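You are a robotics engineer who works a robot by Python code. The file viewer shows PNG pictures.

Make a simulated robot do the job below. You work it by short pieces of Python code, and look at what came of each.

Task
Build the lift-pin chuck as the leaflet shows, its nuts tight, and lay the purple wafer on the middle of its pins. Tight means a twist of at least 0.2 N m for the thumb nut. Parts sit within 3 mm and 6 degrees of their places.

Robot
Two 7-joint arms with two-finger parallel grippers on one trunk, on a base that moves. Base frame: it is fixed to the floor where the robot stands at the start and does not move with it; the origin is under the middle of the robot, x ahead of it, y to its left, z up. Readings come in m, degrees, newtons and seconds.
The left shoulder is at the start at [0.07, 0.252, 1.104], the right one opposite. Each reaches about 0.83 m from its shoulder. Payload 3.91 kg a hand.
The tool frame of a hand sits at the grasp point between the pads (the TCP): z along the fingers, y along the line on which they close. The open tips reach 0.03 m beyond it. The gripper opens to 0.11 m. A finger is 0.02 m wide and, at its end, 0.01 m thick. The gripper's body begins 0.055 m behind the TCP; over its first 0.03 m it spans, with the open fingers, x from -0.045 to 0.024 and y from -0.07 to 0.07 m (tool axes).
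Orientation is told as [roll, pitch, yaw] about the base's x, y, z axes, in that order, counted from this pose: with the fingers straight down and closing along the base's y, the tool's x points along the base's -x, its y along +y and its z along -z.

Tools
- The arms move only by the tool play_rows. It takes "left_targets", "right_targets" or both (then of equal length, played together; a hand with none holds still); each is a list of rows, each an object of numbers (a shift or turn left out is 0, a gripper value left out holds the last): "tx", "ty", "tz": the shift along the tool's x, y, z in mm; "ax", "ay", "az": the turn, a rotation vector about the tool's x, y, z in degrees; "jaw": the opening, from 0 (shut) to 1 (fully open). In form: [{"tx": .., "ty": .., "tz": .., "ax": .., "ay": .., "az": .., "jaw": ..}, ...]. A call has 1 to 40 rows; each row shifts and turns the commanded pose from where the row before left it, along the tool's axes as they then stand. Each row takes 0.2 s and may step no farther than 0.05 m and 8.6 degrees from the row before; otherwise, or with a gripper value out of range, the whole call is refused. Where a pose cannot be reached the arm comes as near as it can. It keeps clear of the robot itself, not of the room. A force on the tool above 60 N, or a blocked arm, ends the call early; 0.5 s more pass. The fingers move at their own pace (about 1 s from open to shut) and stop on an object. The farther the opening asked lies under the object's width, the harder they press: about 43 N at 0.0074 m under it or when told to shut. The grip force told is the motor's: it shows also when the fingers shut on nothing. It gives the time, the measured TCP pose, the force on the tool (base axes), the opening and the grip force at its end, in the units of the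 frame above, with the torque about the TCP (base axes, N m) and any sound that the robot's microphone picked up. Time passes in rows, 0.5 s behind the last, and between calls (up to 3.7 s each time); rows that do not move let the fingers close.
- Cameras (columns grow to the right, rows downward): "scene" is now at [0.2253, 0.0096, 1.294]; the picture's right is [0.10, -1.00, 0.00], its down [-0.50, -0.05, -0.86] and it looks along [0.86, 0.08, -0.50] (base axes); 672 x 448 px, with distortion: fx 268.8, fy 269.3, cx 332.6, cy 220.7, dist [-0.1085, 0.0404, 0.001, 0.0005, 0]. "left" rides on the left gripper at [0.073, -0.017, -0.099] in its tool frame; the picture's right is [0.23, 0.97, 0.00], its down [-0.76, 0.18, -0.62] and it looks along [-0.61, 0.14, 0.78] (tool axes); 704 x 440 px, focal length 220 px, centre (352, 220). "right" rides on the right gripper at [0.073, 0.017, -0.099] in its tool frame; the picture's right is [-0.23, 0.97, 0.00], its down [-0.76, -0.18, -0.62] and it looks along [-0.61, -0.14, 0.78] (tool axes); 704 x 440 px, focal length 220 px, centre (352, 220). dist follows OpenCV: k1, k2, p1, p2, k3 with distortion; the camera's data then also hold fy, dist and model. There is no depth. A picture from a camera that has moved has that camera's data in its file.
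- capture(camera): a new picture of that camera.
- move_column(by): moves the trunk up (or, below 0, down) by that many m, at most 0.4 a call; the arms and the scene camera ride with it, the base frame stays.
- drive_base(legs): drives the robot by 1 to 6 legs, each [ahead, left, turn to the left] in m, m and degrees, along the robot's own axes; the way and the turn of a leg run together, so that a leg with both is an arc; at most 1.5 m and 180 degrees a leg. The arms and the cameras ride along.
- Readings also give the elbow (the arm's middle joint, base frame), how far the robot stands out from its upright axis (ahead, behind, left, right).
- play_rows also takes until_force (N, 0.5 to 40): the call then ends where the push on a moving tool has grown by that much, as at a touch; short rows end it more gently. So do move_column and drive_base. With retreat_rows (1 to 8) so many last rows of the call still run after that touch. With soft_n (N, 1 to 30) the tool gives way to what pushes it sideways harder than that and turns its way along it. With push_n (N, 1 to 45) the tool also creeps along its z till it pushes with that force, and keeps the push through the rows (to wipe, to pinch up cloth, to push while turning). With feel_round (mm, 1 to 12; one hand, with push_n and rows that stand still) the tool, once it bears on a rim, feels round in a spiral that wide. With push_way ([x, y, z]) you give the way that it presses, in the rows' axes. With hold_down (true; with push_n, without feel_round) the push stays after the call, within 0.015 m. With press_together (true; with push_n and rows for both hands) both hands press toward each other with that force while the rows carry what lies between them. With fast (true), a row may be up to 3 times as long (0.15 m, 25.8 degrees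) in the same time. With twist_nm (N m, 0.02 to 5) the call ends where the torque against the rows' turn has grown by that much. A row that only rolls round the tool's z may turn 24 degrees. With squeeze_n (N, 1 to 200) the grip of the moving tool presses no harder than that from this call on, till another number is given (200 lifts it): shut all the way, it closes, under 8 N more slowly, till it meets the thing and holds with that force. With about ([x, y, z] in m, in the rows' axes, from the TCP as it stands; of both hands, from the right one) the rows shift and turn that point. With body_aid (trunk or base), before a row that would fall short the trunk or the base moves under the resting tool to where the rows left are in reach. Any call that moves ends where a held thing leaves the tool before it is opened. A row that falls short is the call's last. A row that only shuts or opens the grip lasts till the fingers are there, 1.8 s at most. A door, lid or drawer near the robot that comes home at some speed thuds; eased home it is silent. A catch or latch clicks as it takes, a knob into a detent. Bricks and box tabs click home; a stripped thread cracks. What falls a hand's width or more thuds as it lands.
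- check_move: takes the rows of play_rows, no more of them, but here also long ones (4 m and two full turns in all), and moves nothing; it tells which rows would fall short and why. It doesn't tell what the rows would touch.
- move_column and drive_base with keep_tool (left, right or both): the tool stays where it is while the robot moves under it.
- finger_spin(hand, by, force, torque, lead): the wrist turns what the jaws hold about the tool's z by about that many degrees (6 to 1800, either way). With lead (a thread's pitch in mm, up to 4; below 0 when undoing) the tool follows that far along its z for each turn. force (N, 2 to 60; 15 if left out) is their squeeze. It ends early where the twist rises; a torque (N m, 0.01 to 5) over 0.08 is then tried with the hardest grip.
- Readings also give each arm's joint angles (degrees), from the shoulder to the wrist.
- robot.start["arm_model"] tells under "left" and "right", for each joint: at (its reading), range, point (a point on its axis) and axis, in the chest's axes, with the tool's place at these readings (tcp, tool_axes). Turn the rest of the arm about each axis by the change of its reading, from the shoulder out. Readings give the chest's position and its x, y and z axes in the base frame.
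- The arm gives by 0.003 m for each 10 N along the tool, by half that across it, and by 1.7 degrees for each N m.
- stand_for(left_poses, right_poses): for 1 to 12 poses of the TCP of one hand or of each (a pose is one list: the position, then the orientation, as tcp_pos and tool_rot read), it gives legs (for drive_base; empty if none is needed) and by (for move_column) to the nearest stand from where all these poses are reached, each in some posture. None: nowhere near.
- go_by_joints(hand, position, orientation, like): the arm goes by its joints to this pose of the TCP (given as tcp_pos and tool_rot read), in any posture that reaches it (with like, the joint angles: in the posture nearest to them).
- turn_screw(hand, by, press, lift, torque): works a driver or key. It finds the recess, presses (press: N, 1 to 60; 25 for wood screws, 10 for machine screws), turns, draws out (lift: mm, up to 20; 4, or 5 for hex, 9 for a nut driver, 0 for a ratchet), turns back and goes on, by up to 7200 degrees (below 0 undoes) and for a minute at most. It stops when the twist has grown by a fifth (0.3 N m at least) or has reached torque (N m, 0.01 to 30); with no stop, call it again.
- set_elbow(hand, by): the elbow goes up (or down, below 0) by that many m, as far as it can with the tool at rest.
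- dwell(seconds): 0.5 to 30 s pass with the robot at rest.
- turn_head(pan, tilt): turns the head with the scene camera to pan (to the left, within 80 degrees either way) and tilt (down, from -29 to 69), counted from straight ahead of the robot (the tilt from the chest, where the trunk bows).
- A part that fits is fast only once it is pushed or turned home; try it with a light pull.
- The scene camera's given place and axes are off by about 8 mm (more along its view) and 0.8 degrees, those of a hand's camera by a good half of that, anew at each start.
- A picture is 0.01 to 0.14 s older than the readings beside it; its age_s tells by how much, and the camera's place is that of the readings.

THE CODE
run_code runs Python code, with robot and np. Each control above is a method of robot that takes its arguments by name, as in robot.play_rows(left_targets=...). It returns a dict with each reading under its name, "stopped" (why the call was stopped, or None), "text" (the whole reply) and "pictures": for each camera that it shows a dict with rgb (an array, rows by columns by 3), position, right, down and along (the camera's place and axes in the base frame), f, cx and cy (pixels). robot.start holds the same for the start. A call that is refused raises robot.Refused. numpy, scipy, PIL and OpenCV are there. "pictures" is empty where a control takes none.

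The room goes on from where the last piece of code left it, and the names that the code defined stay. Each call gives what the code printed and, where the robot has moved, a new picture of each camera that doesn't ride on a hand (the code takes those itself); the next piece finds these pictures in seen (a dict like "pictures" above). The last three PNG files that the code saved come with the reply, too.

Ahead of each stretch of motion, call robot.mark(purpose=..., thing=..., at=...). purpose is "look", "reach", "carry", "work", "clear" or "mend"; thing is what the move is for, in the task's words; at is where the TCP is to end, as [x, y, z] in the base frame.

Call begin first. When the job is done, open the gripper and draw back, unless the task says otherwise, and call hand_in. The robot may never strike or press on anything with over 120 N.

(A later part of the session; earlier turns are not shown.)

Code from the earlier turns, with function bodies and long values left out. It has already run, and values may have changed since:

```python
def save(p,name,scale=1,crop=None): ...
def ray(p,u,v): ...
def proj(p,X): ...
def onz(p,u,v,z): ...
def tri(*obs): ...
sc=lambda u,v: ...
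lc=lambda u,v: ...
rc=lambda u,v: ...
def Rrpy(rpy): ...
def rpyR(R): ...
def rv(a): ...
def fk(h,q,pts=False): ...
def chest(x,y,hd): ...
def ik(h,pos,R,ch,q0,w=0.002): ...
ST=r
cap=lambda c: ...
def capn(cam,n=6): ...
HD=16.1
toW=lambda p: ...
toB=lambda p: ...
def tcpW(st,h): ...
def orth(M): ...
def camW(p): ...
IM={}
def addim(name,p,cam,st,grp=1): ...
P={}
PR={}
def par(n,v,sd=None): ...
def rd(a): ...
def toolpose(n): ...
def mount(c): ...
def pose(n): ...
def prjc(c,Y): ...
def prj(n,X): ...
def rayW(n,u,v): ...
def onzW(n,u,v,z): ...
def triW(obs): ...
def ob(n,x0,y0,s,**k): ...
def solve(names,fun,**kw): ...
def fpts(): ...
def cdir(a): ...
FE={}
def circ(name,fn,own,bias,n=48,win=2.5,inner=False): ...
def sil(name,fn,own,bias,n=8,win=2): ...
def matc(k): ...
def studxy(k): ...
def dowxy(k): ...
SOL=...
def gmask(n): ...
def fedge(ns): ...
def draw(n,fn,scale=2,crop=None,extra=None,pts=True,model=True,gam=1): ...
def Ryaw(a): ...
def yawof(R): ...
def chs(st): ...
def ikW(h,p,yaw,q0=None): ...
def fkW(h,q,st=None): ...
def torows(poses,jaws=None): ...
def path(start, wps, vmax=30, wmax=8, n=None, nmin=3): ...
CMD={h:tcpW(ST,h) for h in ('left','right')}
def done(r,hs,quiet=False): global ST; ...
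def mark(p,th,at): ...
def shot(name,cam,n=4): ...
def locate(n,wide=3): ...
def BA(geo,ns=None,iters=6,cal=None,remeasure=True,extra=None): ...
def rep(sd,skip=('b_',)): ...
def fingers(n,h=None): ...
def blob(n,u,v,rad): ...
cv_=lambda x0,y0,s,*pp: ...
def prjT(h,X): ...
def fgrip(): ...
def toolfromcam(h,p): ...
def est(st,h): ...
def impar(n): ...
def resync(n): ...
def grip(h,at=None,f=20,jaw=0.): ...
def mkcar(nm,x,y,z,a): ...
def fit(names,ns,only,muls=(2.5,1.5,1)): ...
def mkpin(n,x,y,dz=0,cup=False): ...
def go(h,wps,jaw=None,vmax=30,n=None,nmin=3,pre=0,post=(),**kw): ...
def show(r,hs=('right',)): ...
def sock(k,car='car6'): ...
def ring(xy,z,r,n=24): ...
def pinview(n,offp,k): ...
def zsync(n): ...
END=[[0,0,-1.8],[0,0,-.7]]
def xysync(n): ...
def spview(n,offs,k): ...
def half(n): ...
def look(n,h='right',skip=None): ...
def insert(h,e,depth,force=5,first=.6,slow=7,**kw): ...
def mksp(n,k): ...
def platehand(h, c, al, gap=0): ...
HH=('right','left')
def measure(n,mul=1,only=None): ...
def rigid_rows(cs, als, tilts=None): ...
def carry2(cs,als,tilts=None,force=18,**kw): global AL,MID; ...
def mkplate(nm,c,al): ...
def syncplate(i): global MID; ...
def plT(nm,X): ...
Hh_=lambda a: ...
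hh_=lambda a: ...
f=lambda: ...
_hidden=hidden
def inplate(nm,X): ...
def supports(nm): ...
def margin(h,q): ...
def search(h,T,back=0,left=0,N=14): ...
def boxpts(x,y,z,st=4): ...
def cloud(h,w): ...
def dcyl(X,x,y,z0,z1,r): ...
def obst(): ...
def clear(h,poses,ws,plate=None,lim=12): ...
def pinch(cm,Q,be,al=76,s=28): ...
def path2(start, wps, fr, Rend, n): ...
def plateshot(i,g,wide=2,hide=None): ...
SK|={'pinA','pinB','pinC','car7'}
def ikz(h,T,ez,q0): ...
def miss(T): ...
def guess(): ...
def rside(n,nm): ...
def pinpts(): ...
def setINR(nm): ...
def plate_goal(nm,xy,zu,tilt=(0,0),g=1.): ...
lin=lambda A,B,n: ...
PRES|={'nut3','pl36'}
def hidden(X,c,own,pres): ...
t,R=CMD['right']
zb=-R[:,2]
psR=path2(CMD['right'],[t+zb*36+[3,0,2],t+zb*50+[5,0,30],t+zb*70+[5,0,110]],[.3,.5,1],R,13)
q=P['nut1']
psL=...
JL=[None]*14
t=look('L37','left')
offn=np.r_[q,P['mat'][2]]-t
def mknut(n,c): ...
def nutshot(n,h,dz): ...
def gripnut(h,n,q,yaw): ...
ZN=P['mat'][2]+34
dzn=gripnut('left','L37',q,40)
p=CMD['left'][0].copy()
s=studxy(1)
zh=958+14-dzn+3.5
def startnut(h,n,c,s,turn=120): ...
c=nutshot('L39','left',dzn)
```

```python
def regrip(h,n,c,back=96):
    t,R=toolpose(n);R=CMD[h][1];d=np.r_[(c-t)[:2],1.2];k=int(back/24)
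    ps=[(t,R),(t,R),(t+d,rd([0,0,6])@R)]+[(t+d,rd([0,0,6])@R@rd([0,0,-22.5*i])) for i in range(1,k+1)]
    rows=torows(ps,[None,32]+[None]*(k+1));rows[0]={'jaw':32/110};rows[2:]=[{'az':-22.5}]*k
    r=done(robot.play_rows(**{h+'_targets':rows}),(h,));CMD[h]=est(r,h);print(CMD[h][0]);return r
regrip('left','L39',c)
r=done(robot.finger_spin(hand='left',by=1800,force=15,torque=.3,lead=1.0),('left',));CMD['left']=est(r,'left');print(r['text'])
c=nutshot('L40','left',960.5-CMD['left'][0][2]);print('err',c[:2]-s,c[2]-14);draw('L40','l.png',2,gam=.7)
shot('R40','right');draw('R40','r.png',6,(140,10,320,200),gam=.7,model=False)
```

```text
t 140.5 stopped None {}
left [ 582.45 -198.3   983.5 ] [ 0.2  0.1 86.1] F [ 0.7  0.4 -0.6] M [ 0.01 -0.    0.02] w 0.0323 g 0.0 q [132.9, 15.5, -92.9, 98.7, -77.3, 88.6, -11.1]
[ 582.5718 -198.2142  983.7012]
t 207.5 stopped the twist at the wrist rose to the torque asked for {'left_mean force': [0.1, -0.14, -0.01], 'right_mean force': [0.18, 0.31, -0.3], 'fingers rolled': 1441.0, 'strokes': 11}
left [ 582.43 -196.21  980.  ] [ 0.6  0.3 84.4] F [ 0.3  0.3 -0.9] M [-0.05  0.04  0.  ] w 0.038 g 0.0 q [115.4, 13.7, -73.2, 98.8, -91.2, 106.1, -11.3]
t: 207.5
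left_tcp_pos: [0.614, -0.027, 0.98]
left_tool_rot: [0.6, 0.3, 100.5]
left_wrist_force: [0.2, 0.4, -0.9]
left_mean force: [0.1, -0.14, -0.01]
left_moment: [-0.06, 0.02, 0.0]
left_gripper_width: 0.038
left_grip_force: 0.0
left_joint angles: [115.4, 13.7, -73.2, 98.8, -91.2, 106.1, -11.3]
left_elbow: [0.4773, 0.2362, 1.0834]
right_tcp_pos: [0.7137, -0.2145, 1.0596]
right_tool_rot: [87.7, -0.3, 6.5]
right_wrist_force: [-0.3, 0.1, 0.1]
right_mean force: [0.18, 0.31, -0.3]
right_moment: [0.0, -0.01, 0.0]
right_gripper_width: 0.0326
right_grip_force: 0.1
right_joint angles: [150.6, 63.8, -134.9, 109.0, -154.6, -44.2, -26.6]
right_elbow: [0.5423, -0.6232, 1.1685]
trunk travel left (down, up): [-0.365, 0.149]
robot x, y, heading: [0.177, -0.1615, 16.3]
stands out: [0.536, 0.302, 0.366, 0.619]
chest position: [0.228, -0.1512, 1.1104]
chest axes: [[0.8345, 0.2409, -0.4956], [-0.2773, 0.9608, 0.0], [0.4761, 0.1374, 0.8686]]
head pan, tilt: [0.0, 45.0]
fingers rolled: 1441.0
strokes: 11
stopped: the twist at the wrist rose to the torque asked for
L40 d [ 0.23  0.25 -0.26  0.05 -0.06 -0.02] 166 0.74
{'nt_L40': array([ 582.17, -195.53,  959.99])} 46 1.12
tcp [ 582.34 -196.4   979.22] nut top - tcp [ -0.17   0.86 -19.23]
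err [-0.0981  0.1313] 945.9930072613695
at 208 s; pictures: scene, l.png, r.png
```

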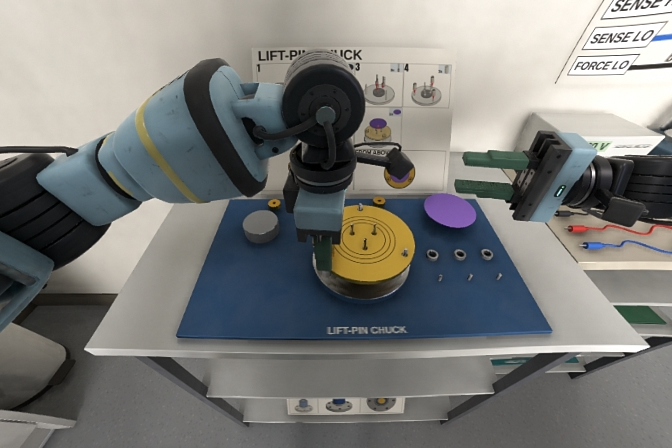

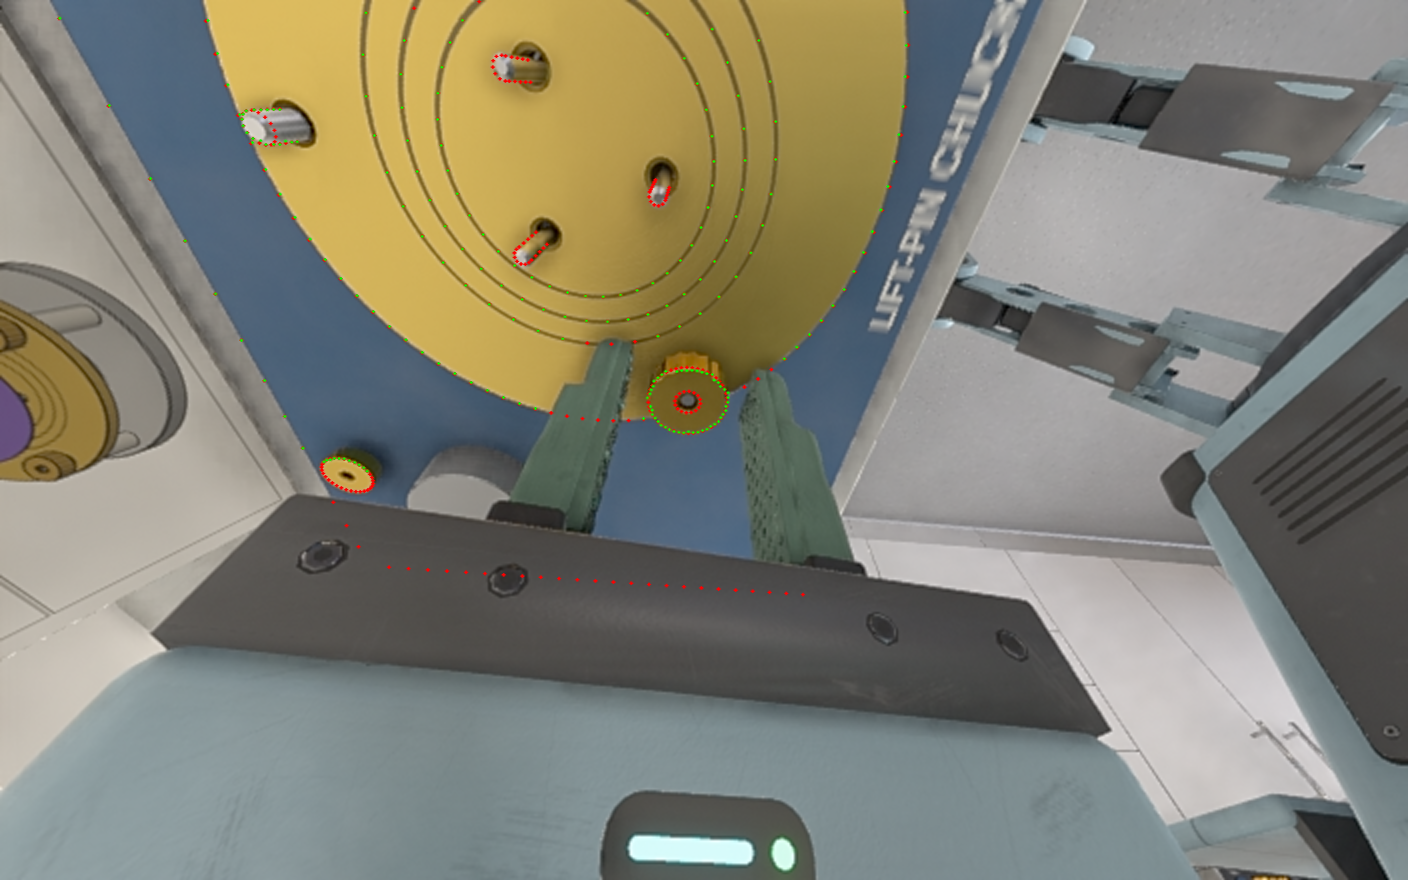

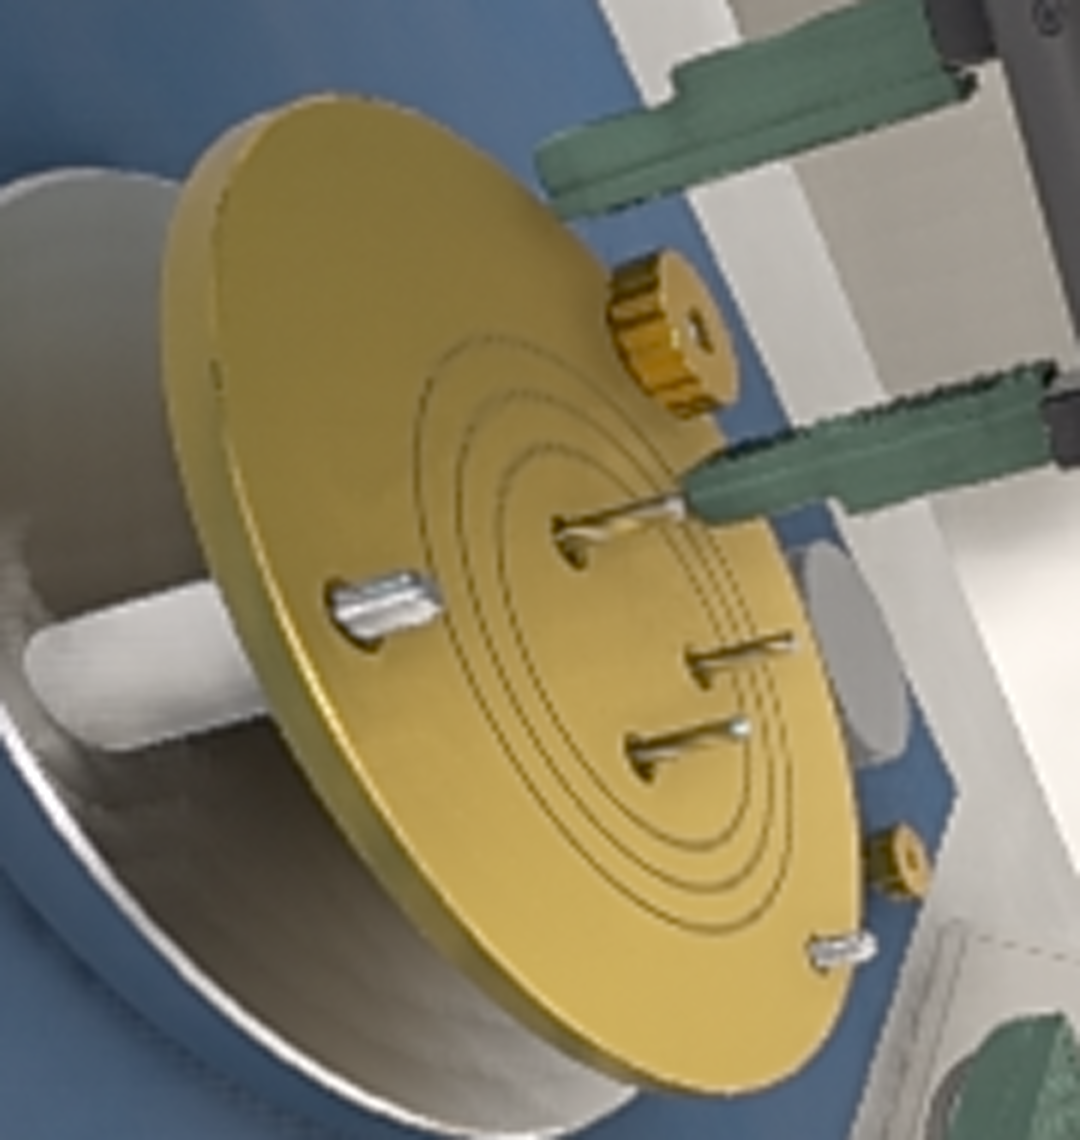

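```python
def fixnut(n,k): mknut(n,[*studxy(k),960]);PRES.add(n);SK.add(n+'h')
fixnut('nt_L',1)
CMD['left']=toolpose('L40');p=CMD['left'][0].copy();q=P['nut3'];y0=yawof(CMD['left'][1])
mark('reach','thumb nut',[*q,ZN])
go('left',[(p+[0,0,22],y0),([620,-160,1018],70),([*(q+[-16,-8]),985],30),([*q,955],25),([*q,ZN+2.5],25)],vmax=26,post=END)
t=look('L41','left');print(t-CMD['left'][0]);draw('L41','l.png',2,gam=.7)
tg=[745,-320,1050];qa,e=ikW('right',tg,0,[135,15,-95,60,-77,97,-130]);print(qa,e);q0=np.array(ST['right_joint angles'])
pp=[fkW('right',q0+(qa-q0)*s) for s in np.linspace(0,1,9)]
for p_,R in pp: print(p_.round(),R[:,2].round(2))
```

```text
t 211.3 stopped None {}
left [752.41 -86.55 919.1 ] [ 0.2  0.2 25. ] F [ 0.2  0.9 -0.2] M [-0.03  0.02 -0.03] w 0.038 g 0.1 q [117.9, 17.2, -84.7, 63.9, -93.6, 93.7, -108.5]
  rows 17 est [753.   -87.58 919.53] off aim [-1.17 -1.16 -1.06]
L41 d [-0.2   0.53  1.24 -0.01  0.03  0.06] 53 0.63
[-1.3722 -0.6326  0.1753]
[ 137.1347   14.5563  -96.4841   59.7607  -74.4094   96.7336 -134.8361] 2.1049919751539762e-05
[ 625. -404. 1060.] [ 0.17  0.98 -0.04]
[ 715. -403. 1076.] [ 0.46  0.88 -0.1 ]
[ 788. -410. 1088.] [ 0.69  0.71 -0.17]
[ 839. -417. 1094.] [ 0.82  0.5  -0.28]
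[ 865. -418. 1089.] [ 0.85  0.3  -0.43]
[ 867. -409. 1075.] [ 0.77  0.15 -0.62]
[ 845. -387. 1059.] [ 0.59  0.06 -0.8 ]
[ 802. -355. 1048.] [ 0.32  0.02 -0.95]
[ 745. -320. 1050.] [ 0.  0. -1.]
at 211 s; pictures: scene, l.png
```

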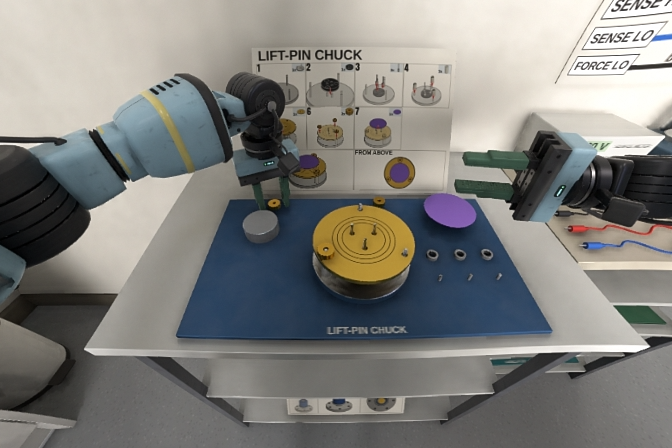

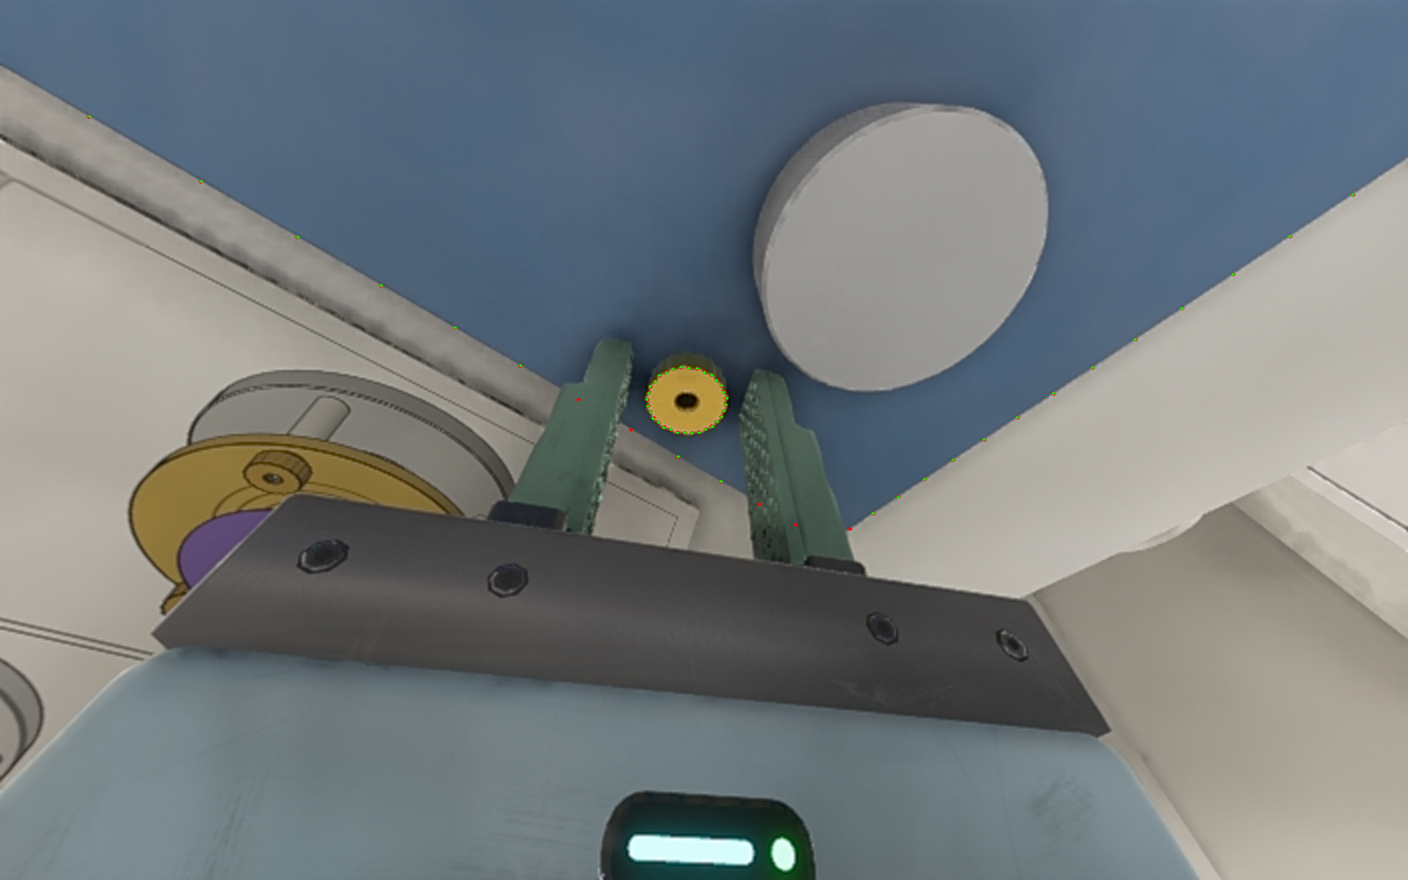

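```python
tg=[640,-390,1060];qa,e=ikW('right',tg,0,[138,40,-95,95,-75,97,-115]);print(qa,e)
pp=[fkW('right',q0+(qa-q0)*s) for s in np.linspace(0,1,13)];X=np.vstack([np.vstack(list(cloud('right',33).values()))@R.T+p_ for p_,R in pp])
gap=(805+(X[:,2]-889)*.5-X[:,0]).min();print('leaflet gap',gap,'lowest',X[:,2].min());assert gap>50
q=P['nut2'];mark('reach','thumb nut',[*q,ZN])
r=done(robot.go_by_joints(hand='right',position=toB(tg),orientation=[0,0,HD],like=[float(x) for x in qa]),('right',));CMD['right']=(np.array(tg,float),Ryaw(0))
assert r['right_joint angles'][5]>60
go('right',[([*(q+[-16,-10]),1000],0),([*q,955],0),([*q,ZN+2.5],0)],vmax=26,post=END,jaw=38)
t=look('R42');print(t-CMD['right'][0]);draw('R42','r.png',2,gam=.7)
```

```text
[ 140.4987   36.8795  -93.0941   95.4902  -72.4988   97.713  -120.6563] 1.4484524874583282e-05
leaflet gap 71.81155893843288 lowest 1005.4566347509463
t 215.6 stopped None {}
right [ 640.82 -389.49 1060.7 ] [0.2 0.  0.1] F [ 0.3 -0.3  0.3] M [ 0.01  0.01 -0.01] w 0.0326 g 0.1 q [138.7, 37.1, -90.5, 95.6, -73.8, 99.2, -120.4]
t 218.9 stopped None {}
right [ 761.84 -302.33  919.7 ] [ 0.2 -0.1  0.1] F [-0.1  0.5 -0.5] M [ 0.04 -0.02 -0.02] w 0.0382 g 0.0 q [123.2, 12.3, -95.2, 58.2, -84.7, 87.9, -134.4]
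  rows 14 est [ 761.78 -302.76  919.66] off aim [ 0.08 -1.24 -0.94]
R42 d [-0.5   0.98  0.53 -0.14 -0.03 -0.01] 114 0.8
[-0.4165 -0.2575 -0.4105]
at 219 s; pictures: scene, r.png
```

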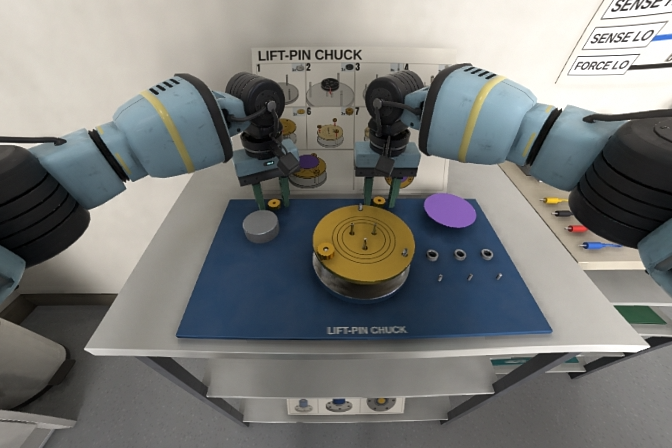

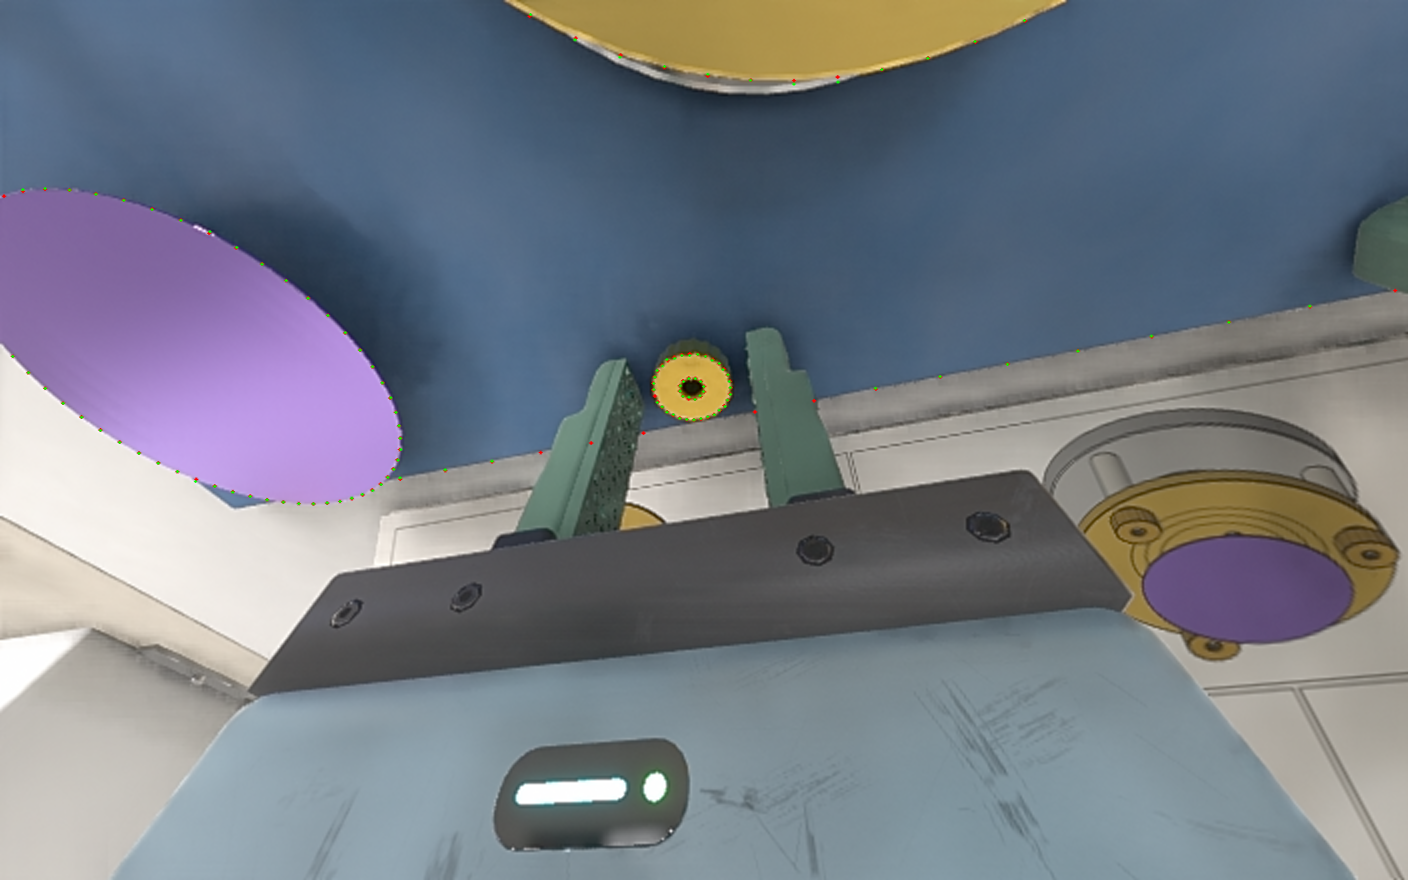

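```python
dzn=gripnut('right','R42',q,0);PRES.discard('nut2');p=CMD['right'][0].copy();s=studxy(2);zh=958+14-dzn+3.5;print(dzn)
mark('carry','thumb nut',[*s,zh-11])
go('right',[(p+[0,0,30],0),([728,-308,1000],4),([650,-316,1016],12),([*(s+[16,-1]),1012],19),([*s,zh+2.5],20)],vmax=24,post=END)
c=nutshot('R43','right',dzn);print('err',c[:2]-s,c[2]-14-958);draw('R43','r.png',4,(220,60,520,270),gam=.7)
```

```text
t 220.3 stopped None {'left_mean force': [-0.02, -0.03, 0.11], 'right_mean force': [-0.11, -0.13, 0.19]}
right [ 760.58 -301.65  920.7 ] [0.1 0.  0.1] F [ 0.5 -0.6 -0.2] M [ 0.02  0.01 -0.01] w 0.023 g 20.5 q [123.2, 12.4, -95.2, 58.5, -84.7, 87.9, -134.3]
-19.911837408508518
t 223.8 stopped None {}
right [ 583.58 -309.06  996.1 ] [ 0.1  0.3 20.1] F [ 0.3 -0.5  0.1] M [-0.01 -0.01 -0.02] w 0.0229 g 21.1 q [132.6, 30.4, -90.7, 107.6, -77.3, 92.2, -122.6]
  rows 15 est [ 583.71 -309.54  995.35] off aim [ 0.97  0.64 -0.06]
R43 d [-0.19  0.53 -0.07 -0.02 -0.06  0.07] 221 0.81
{'nt_R43': array([ 584.36, -308.96,  975.21])} 18 1.07
tcp [ 583.53 -309.    995.28] nut top - tcp [  0.84   0.05 -20.08]
err [1.62   1.2214] 3.2053682625545434
at 224 s; pictures: scene, r.png
```

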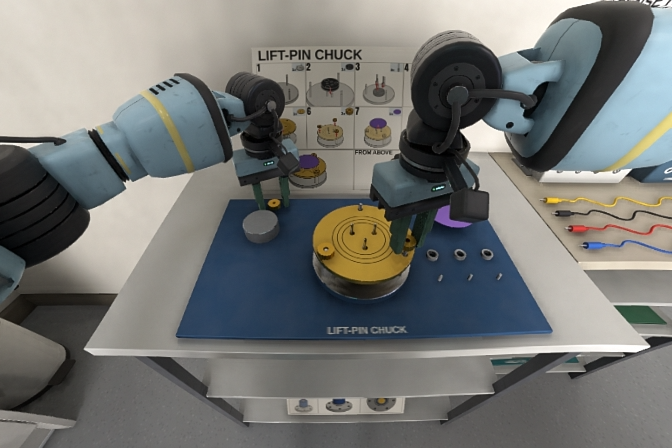

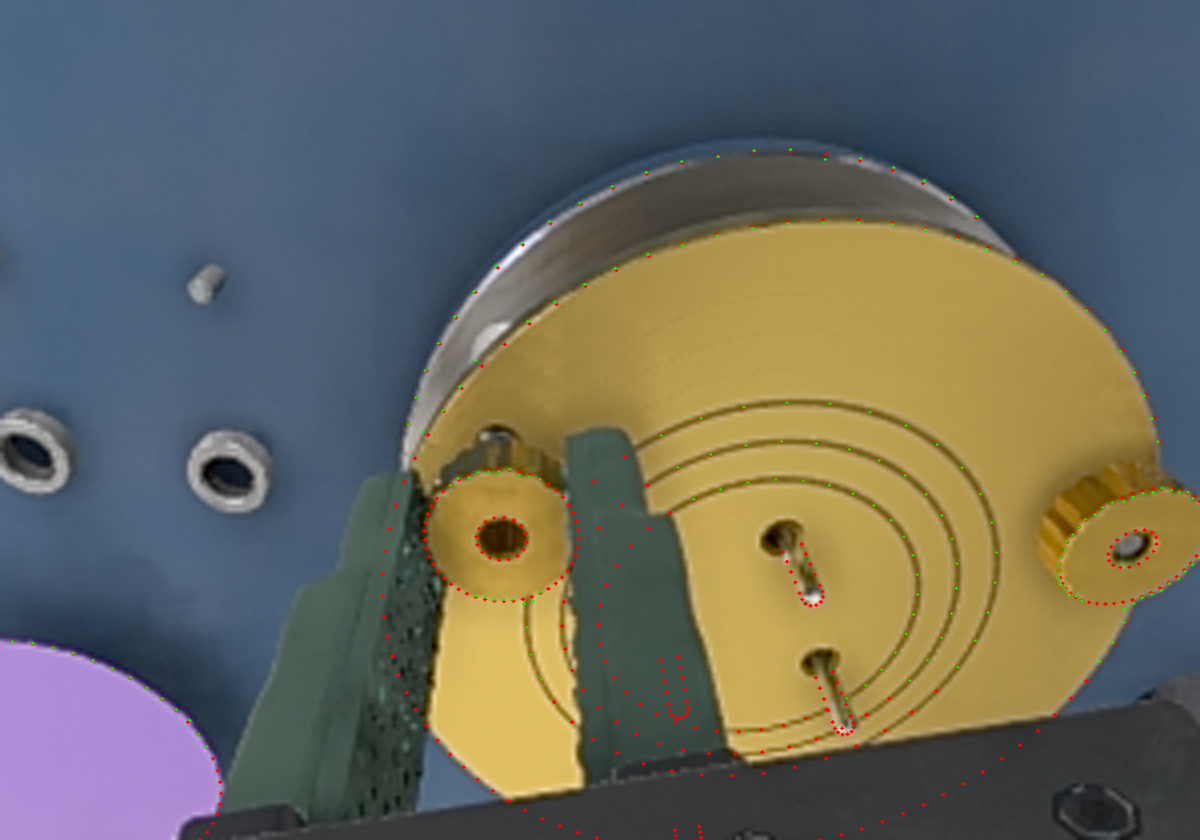

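```python
def donut(h,n,c,s,n2):
    xysync(n);z0=CMD[h][0][2];e0=IM[n]['ref'][0][2];r=insert(h,(c[:2]-s)*.9,c[2]-14-958+8.5,force=5)
    deep=958-(c[2]-14+est(r,h)[0][2]-e0);print('on the stud by',deep);assert deep>6
    mark('work','thumb nut',[*s,CMD[h][0][2]-4])
    r=done(robot.play_rows(**{h+'_targets':[{'az':15.}]*6},push_n=4,twist_nm=.2),(h,));assert r['stopped'] is None
    r=done(robot.finger_spin(hand=h,by=1800,force=15,torque=.3,lead=1.0),(h,));CMD[h]=est(r,h)
    c=nutshot(n2,h,960.3-CMD[h][0][2]);print('err',c[:2]-s,c[2]-14);return r
r=donut('right','R43',c,s,'R44');draw('R44','r.png',2,gam=.7)
```

```text
t 225.5 stopped stopped in row 6 (right hand): the force on the tool changed by as much as was asked; the commanded pose now lies on the row's line, as far along as the tool got {}
right [ 582.75 -312.67  991.  ] [ 0.4  0.1 20.1] F [0.7 1.9 0.5] M [0.09 0.   0.01] w 0.0229 g 21.0 q [132.1, 31.1, -90.7, 108.6, -77.9, 91.7, -122.4]
est [ 582.17 -312.29  990.92] went -4.36
on the stud by 1.2230765652202535
Traceback (most recent call last):
  File "code71", line 9, in <module>
    r=donut('right','R43',c,s,'R44');draw('R44','r.png',2,gam=.7)
  File "code71", line 4, in donut
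    deep=958-(c[2]-14+est(r,h)[0][2]-e0);print('on the stud by',deep);assert deep>6
                                                                             ^^^^^^
AssertionError
at 225 s; pictures: scene
```

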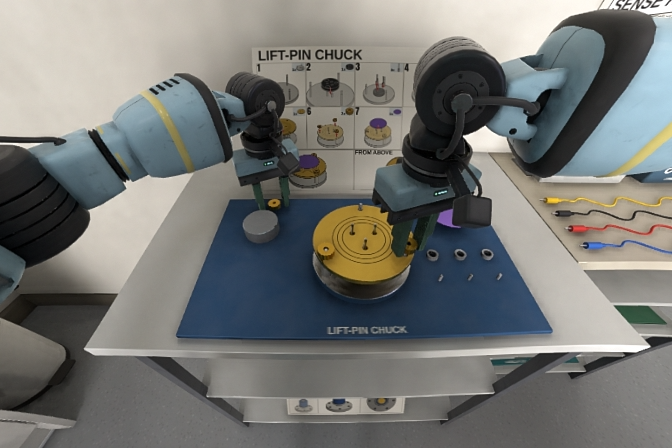

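```python
c=nutshot('R44','right',dzn);print('err',c[:2]-s,c[2]-14-958,rpyR(toolpose('R44')[1]));draw('R44','r.png',10,(300,140,400,230),gam=.7,extra=np.vstack([ring(s,946.5,3,12),ring(c[:2],c[2]-14,12.3,30)]))
```

```text
R44 d [-0.29  0.86 -0.27 -0.05 -0.1   0.03] 210 0.79
{'nt_R44': array([ 582.71, -311.32,  970.57])} 17 0.69
tcp [ 581.88 -311.44  990.66] nut top - tcp [  0.83   0.12 -20.09]
err [-0.0335 -1.1425] -1.4331433161925133 [ 0.3165 -0.0004 20.0986]
at 225 s; pictures: r.png
```

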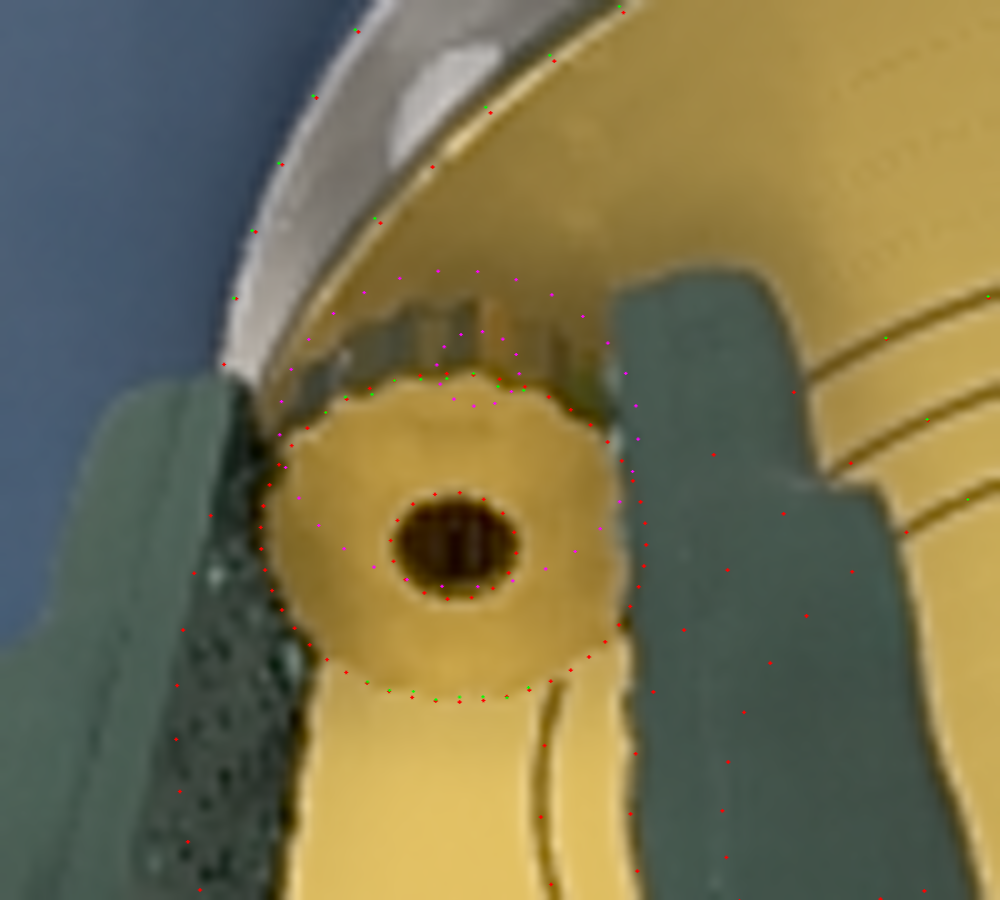

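```python
c2=c.copy();c2[1]-=.55
r=donut('right','R44',c2,s,'R45');draw('R45','r.png',2,gam=.7)
```

```text
t 227.2 stopped stopped in row 5 (right hand): the force on the tool changed by as much as was asked; the commanded pose now lies on the row's line, as far along as the tool got {}
right [ 581.89 -310.23  984.4 ] [-0.3 -0.2 19.8] F [ 3.3 -2.5  0.4] M [ 0.   -0.02 -0.02] w 0.0229 g 20.8 q [131.6, 30.7, -91.2, 108.9, -79.0, 91.4, -121.6]
est [ 581.99 -310.62  984.1 ] went -6.56
on the stud by 8.258035862495262
t 228.8 stopped None {}
right [ 581.86 -310.33  984.1 ] [ -0.   -0.2 -69.8] F [ 1.9 -1.9  3. ] M [-0.05 -0.04  0.02] w 0.0229 g 20.5 q [133.8, 30.7, -93.9, 108.9, -77.7, 89.4, -32.4]
t 295.4 stopped the twist at the wrist rose to the torque asked for {'left_mean force': [0.03, -0.19, 0.0], 'right_mean force': [-0.09, 0.2, 0.0], 'fingers rolled': 1464.0, 'strokes': 11}
right [ 580.91 -310.37  980.7 ] [  0.    0.  139.5] F [0.1 0.3 0.9] M [ 0.02  0.02 -0.02] w 0.0372 g 0.1 q [109.4, 26.8, -65.1, 109.1, -92.5, 111.9, 120.4]
R45 d [ 1.27  0.73  0.47  0.04 -0.14 -0.09] 185 0.76
{'nt_R45': array([ 582.09, -309.92,  960.4 ])} 32 1.22
tcp [ 582.41 -309.73  981.14] nut top - tcp [ -0.32  -0.19 -20.73]
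err [-0.6575  0.2538] 946.4020573003263
at 295 s; pictures: scene, r.png
```

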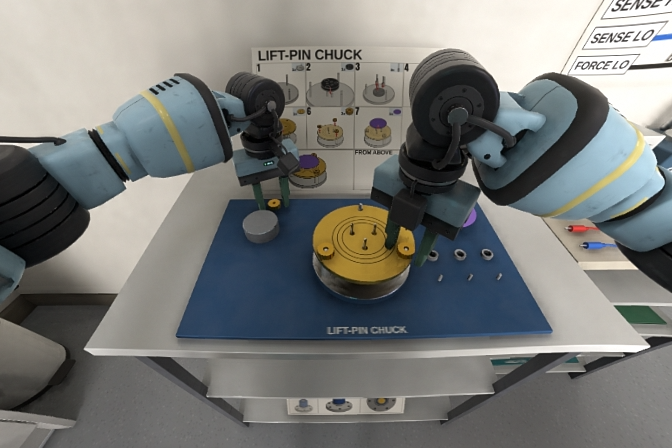

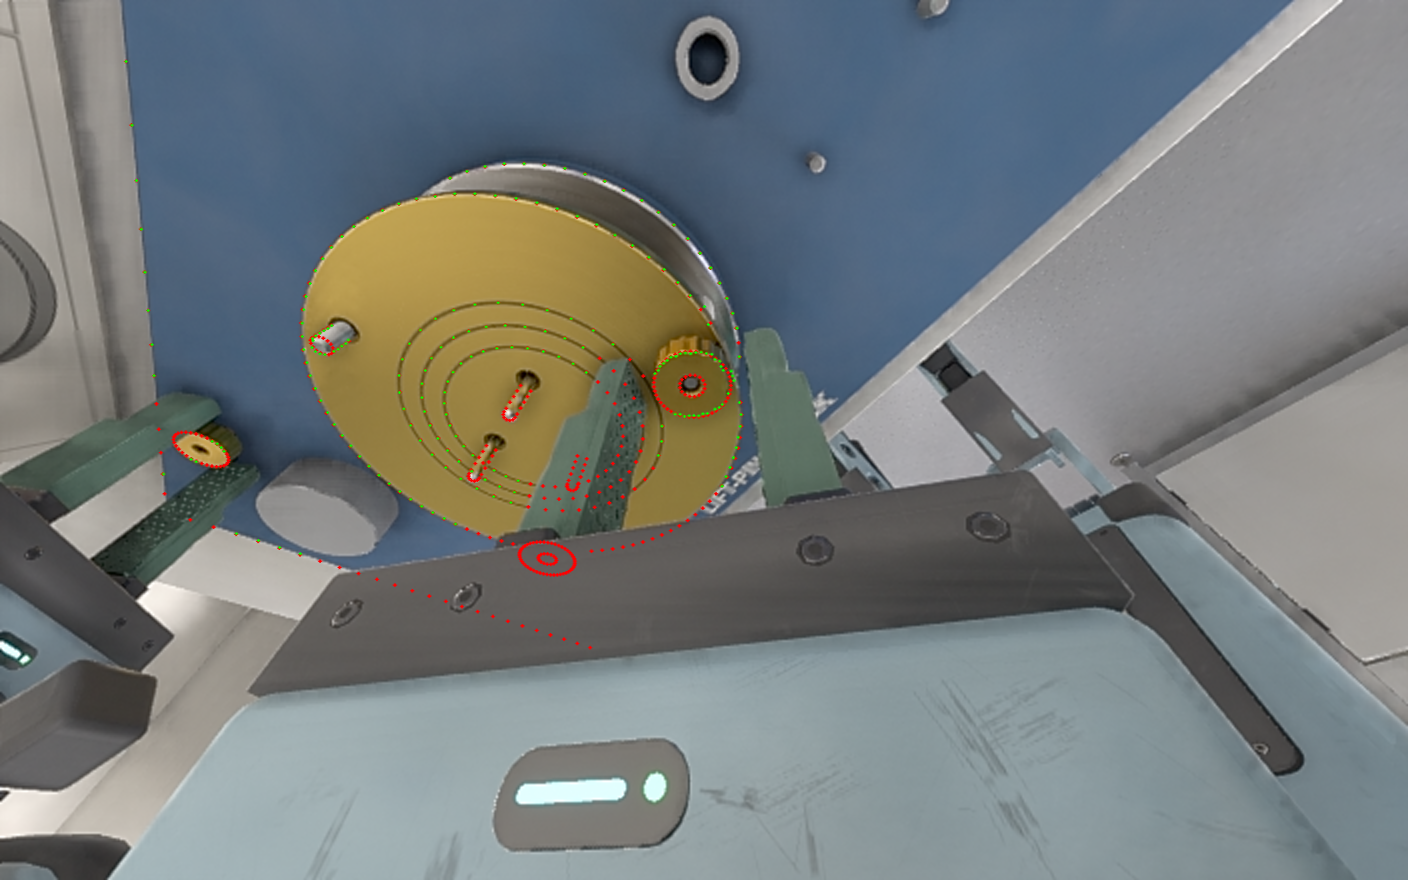

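```python
fixnut('nt_R',2);CMD['right']=toolpose('R45');q=P['nut3'];t=look('L46','left');print(t-np.r_[q,ZN])
mark('reach','thumb nut',[*q,ZN]);dzn=gripnut('left','L46',q,25);PRES.discard('nut3');p=CMD['left'][0].copy();s=studxy(0);zh=958+14-dzn+3.5
psL=path(CMD['left'],[(p+[0,0,30],27),([736,-130,1000],48),([*(s+[6,16]),1012],84),([*s,zh+2.5],90)],n=15);psL+=[(psL[-1][0]+d,psL[-1][1]) for d in ([0,0,-1.8],[0,0,-2.5])]
pr=CMD['right'][0];psR=path(CMD['right'],[(pr+[0,0,22],139),([610,-355,1018],133),([685,-465,1005],120)],n=13);psR+=[psR[-1]]*4;JR=[None]*18;JR[6]=110
clear('right',psR,[38]*6+[60,85]+[110]*10,'pl36',10)
mark('carry','thumb nut',[*s,zh-11])
r=done(robot.play_rows(right_targets=torows(psR,JR),left_targets=torows(psL)),HH);CMD['right']=psR[-1];CMD['left']=psL[-1]
c=nutshot('L47','left',dzn);print('err',c[:2]-s,c[2]-14-958);draw('L47','l.png',2,gam=.7)
```

```text
L46 d [-0.15  0.16  0.76 -0.03  0.04  0.04] 53 0.61
[-1.2484 -0.2539 -0.18  ]
t 296.8 stopped None {}
left [755.02 -87.61 918.9 ] [-0.  -0.2 25. ] F [0.4 0.6 0.2] M [ 0.02  0.   -0.01] w 0.0234 g 16.9 q [118.0, 17.2, -84.7, 63.8, -93.8, 93.5, -108.5]
   ('fing', 'plate') [(0, 4.1)]
t 300.5 stopped None {}
right [ 684.2  -466.74 1006.  ] [  0.2  -0.2 120.5] F [-0.3 -0.1  0. ] M [0.   0.04 0.01] w 0.11 g 0.1 q [125.0, 42.9, -81.7, 88.9, -86.0, 102.1, 106.3]
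left [ 681.19 -253.96  994.4 ] [ 0.1 -0.1 89.9] F [-0.3 -0.2 -0.8] M [ 0.02 -0.04 -0.01] w 0.0231 g 21.1 q [124.8, -1.2, -82.0, 63.2, -89.0, 99.5, -25.3]
L47 d [ 0.66  0.84  0.14 -0.01 -0.05  0.06] 265 0.92
{'nt_L47': array([ 681.63, -253.93,  974.93])} 20 0.87
tcp [ 681.55 -253.32  994.44] nut top - tcp [  0.08  -0.6  -19.51]
err [-0.047  -1.4155] 2.934510530735679
at 301 s; pictures: scene, l.png
```

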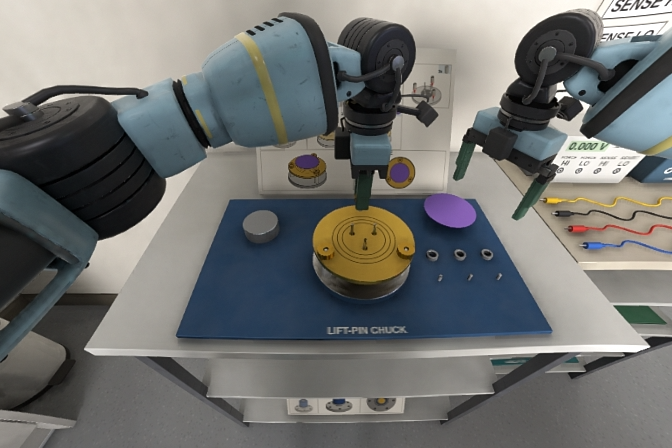

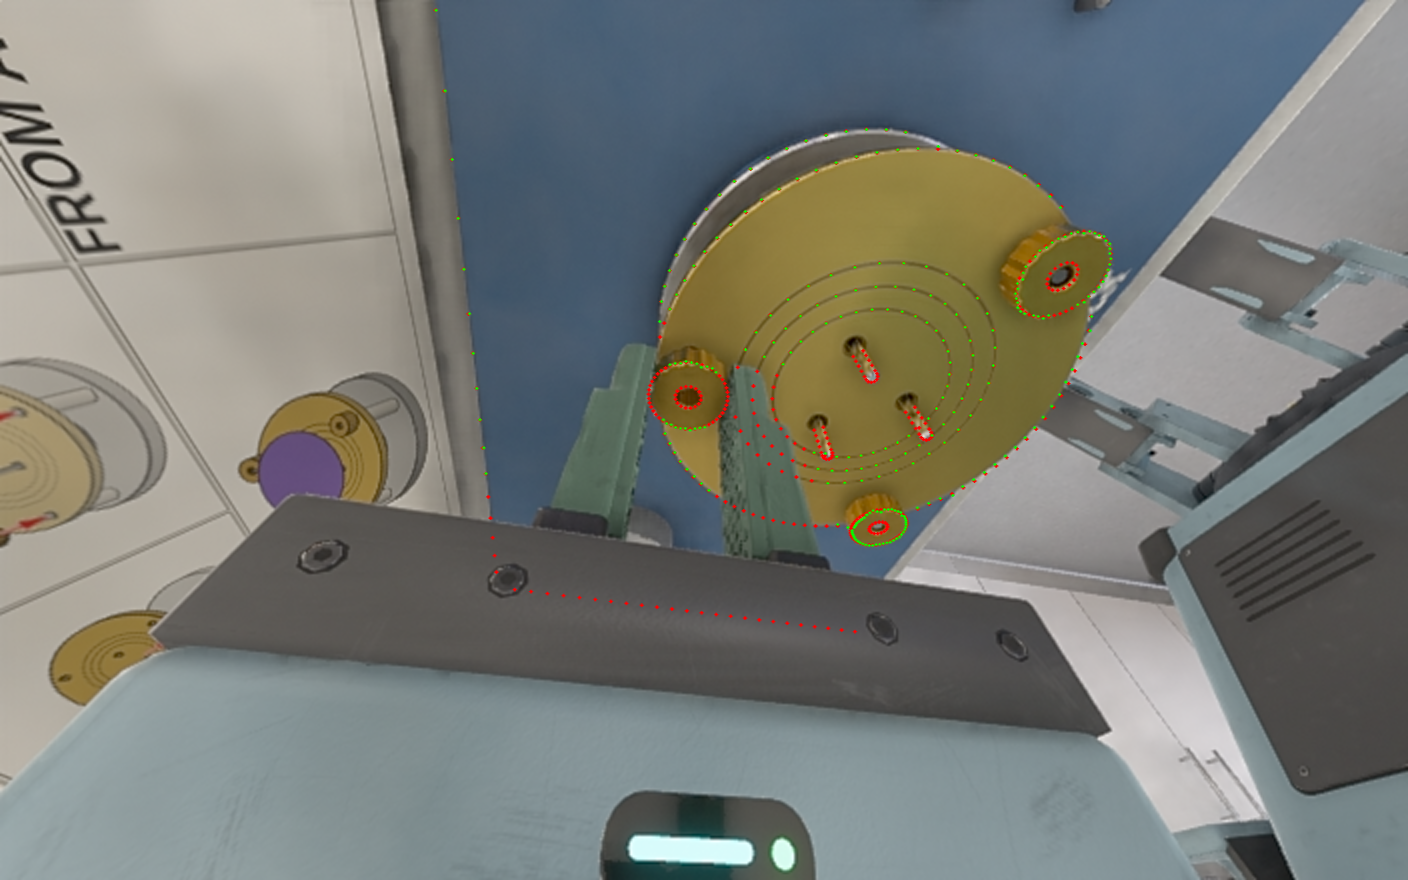

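```python
c2=c.copy();c2[1]+=.2
r=donut('left','L47',c2,s,'L48');draw('L48','l.png',2,gam=.7);look('R48');draw('R48','r.png',2,gam=.7)
```

```text
t 302.1 stopped None {}
left [ 680.84 -251.57  984.6 ] [ 0.2 -0.1 89.9] F [ 0.1 -1.1  2.5] M [ 0.04  0.04 -0.03] w 0.0231 g 21.2 q [123.8, -0.7, -82.5, 64.0, -89.6, 98.6, -25.1]
est [ 680.89 -252.3   984.07] went -10.37
on the stud by 7.2961723357873325
t 303.8 stopped None {}
left [ 681.92 -253.24  984.4 ] [-0.1 -0.2  0.2] F [ 3.  -4.6  2.9] M [-0.02 -0.12  0.01] w 0.0231 g 21.0 q [123.7, -0.6, -82.3, 64.1, -89.8, 98.4, -114.8]
t 368.0 stopped the twist at the wrist rose to the torque asked for {'left_mean force': [0.09, -0.03, -0.25], 'right_mean force': [0.5, 0.21, -0.11], 'fingers rolled': 1366.0, 'strokes': 10}
left [ 680.6  -252.75  978.6 ] [ 0.  -0.7 65.5] F [-1.4 -0.  -1. ] M [ 0.01 -0.01 -0.02] w 0.0372 g 0.0 q [123.4, -1.1, -82.6, 64.1, -90.5, 98.7, -49.1]
L48 d [0.63 0.46 0.01 0.1  0.03 0.3 ] 266 0.99
{'nt_L48': array([ 681.63, -252.09,  959.99])} 42 1.06
tcp [ 681.18 -253.29  979.13] nut top - tcp [  0.45   1.2  -19.13]
err [-0.051   0.4206] 945.9946950498452
R48 d [ 1.2   1.28 -0.27  0.1  -0.02 -0.24] 83 1.03
at 368 s; pictures: scene, l.png, r.png
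```

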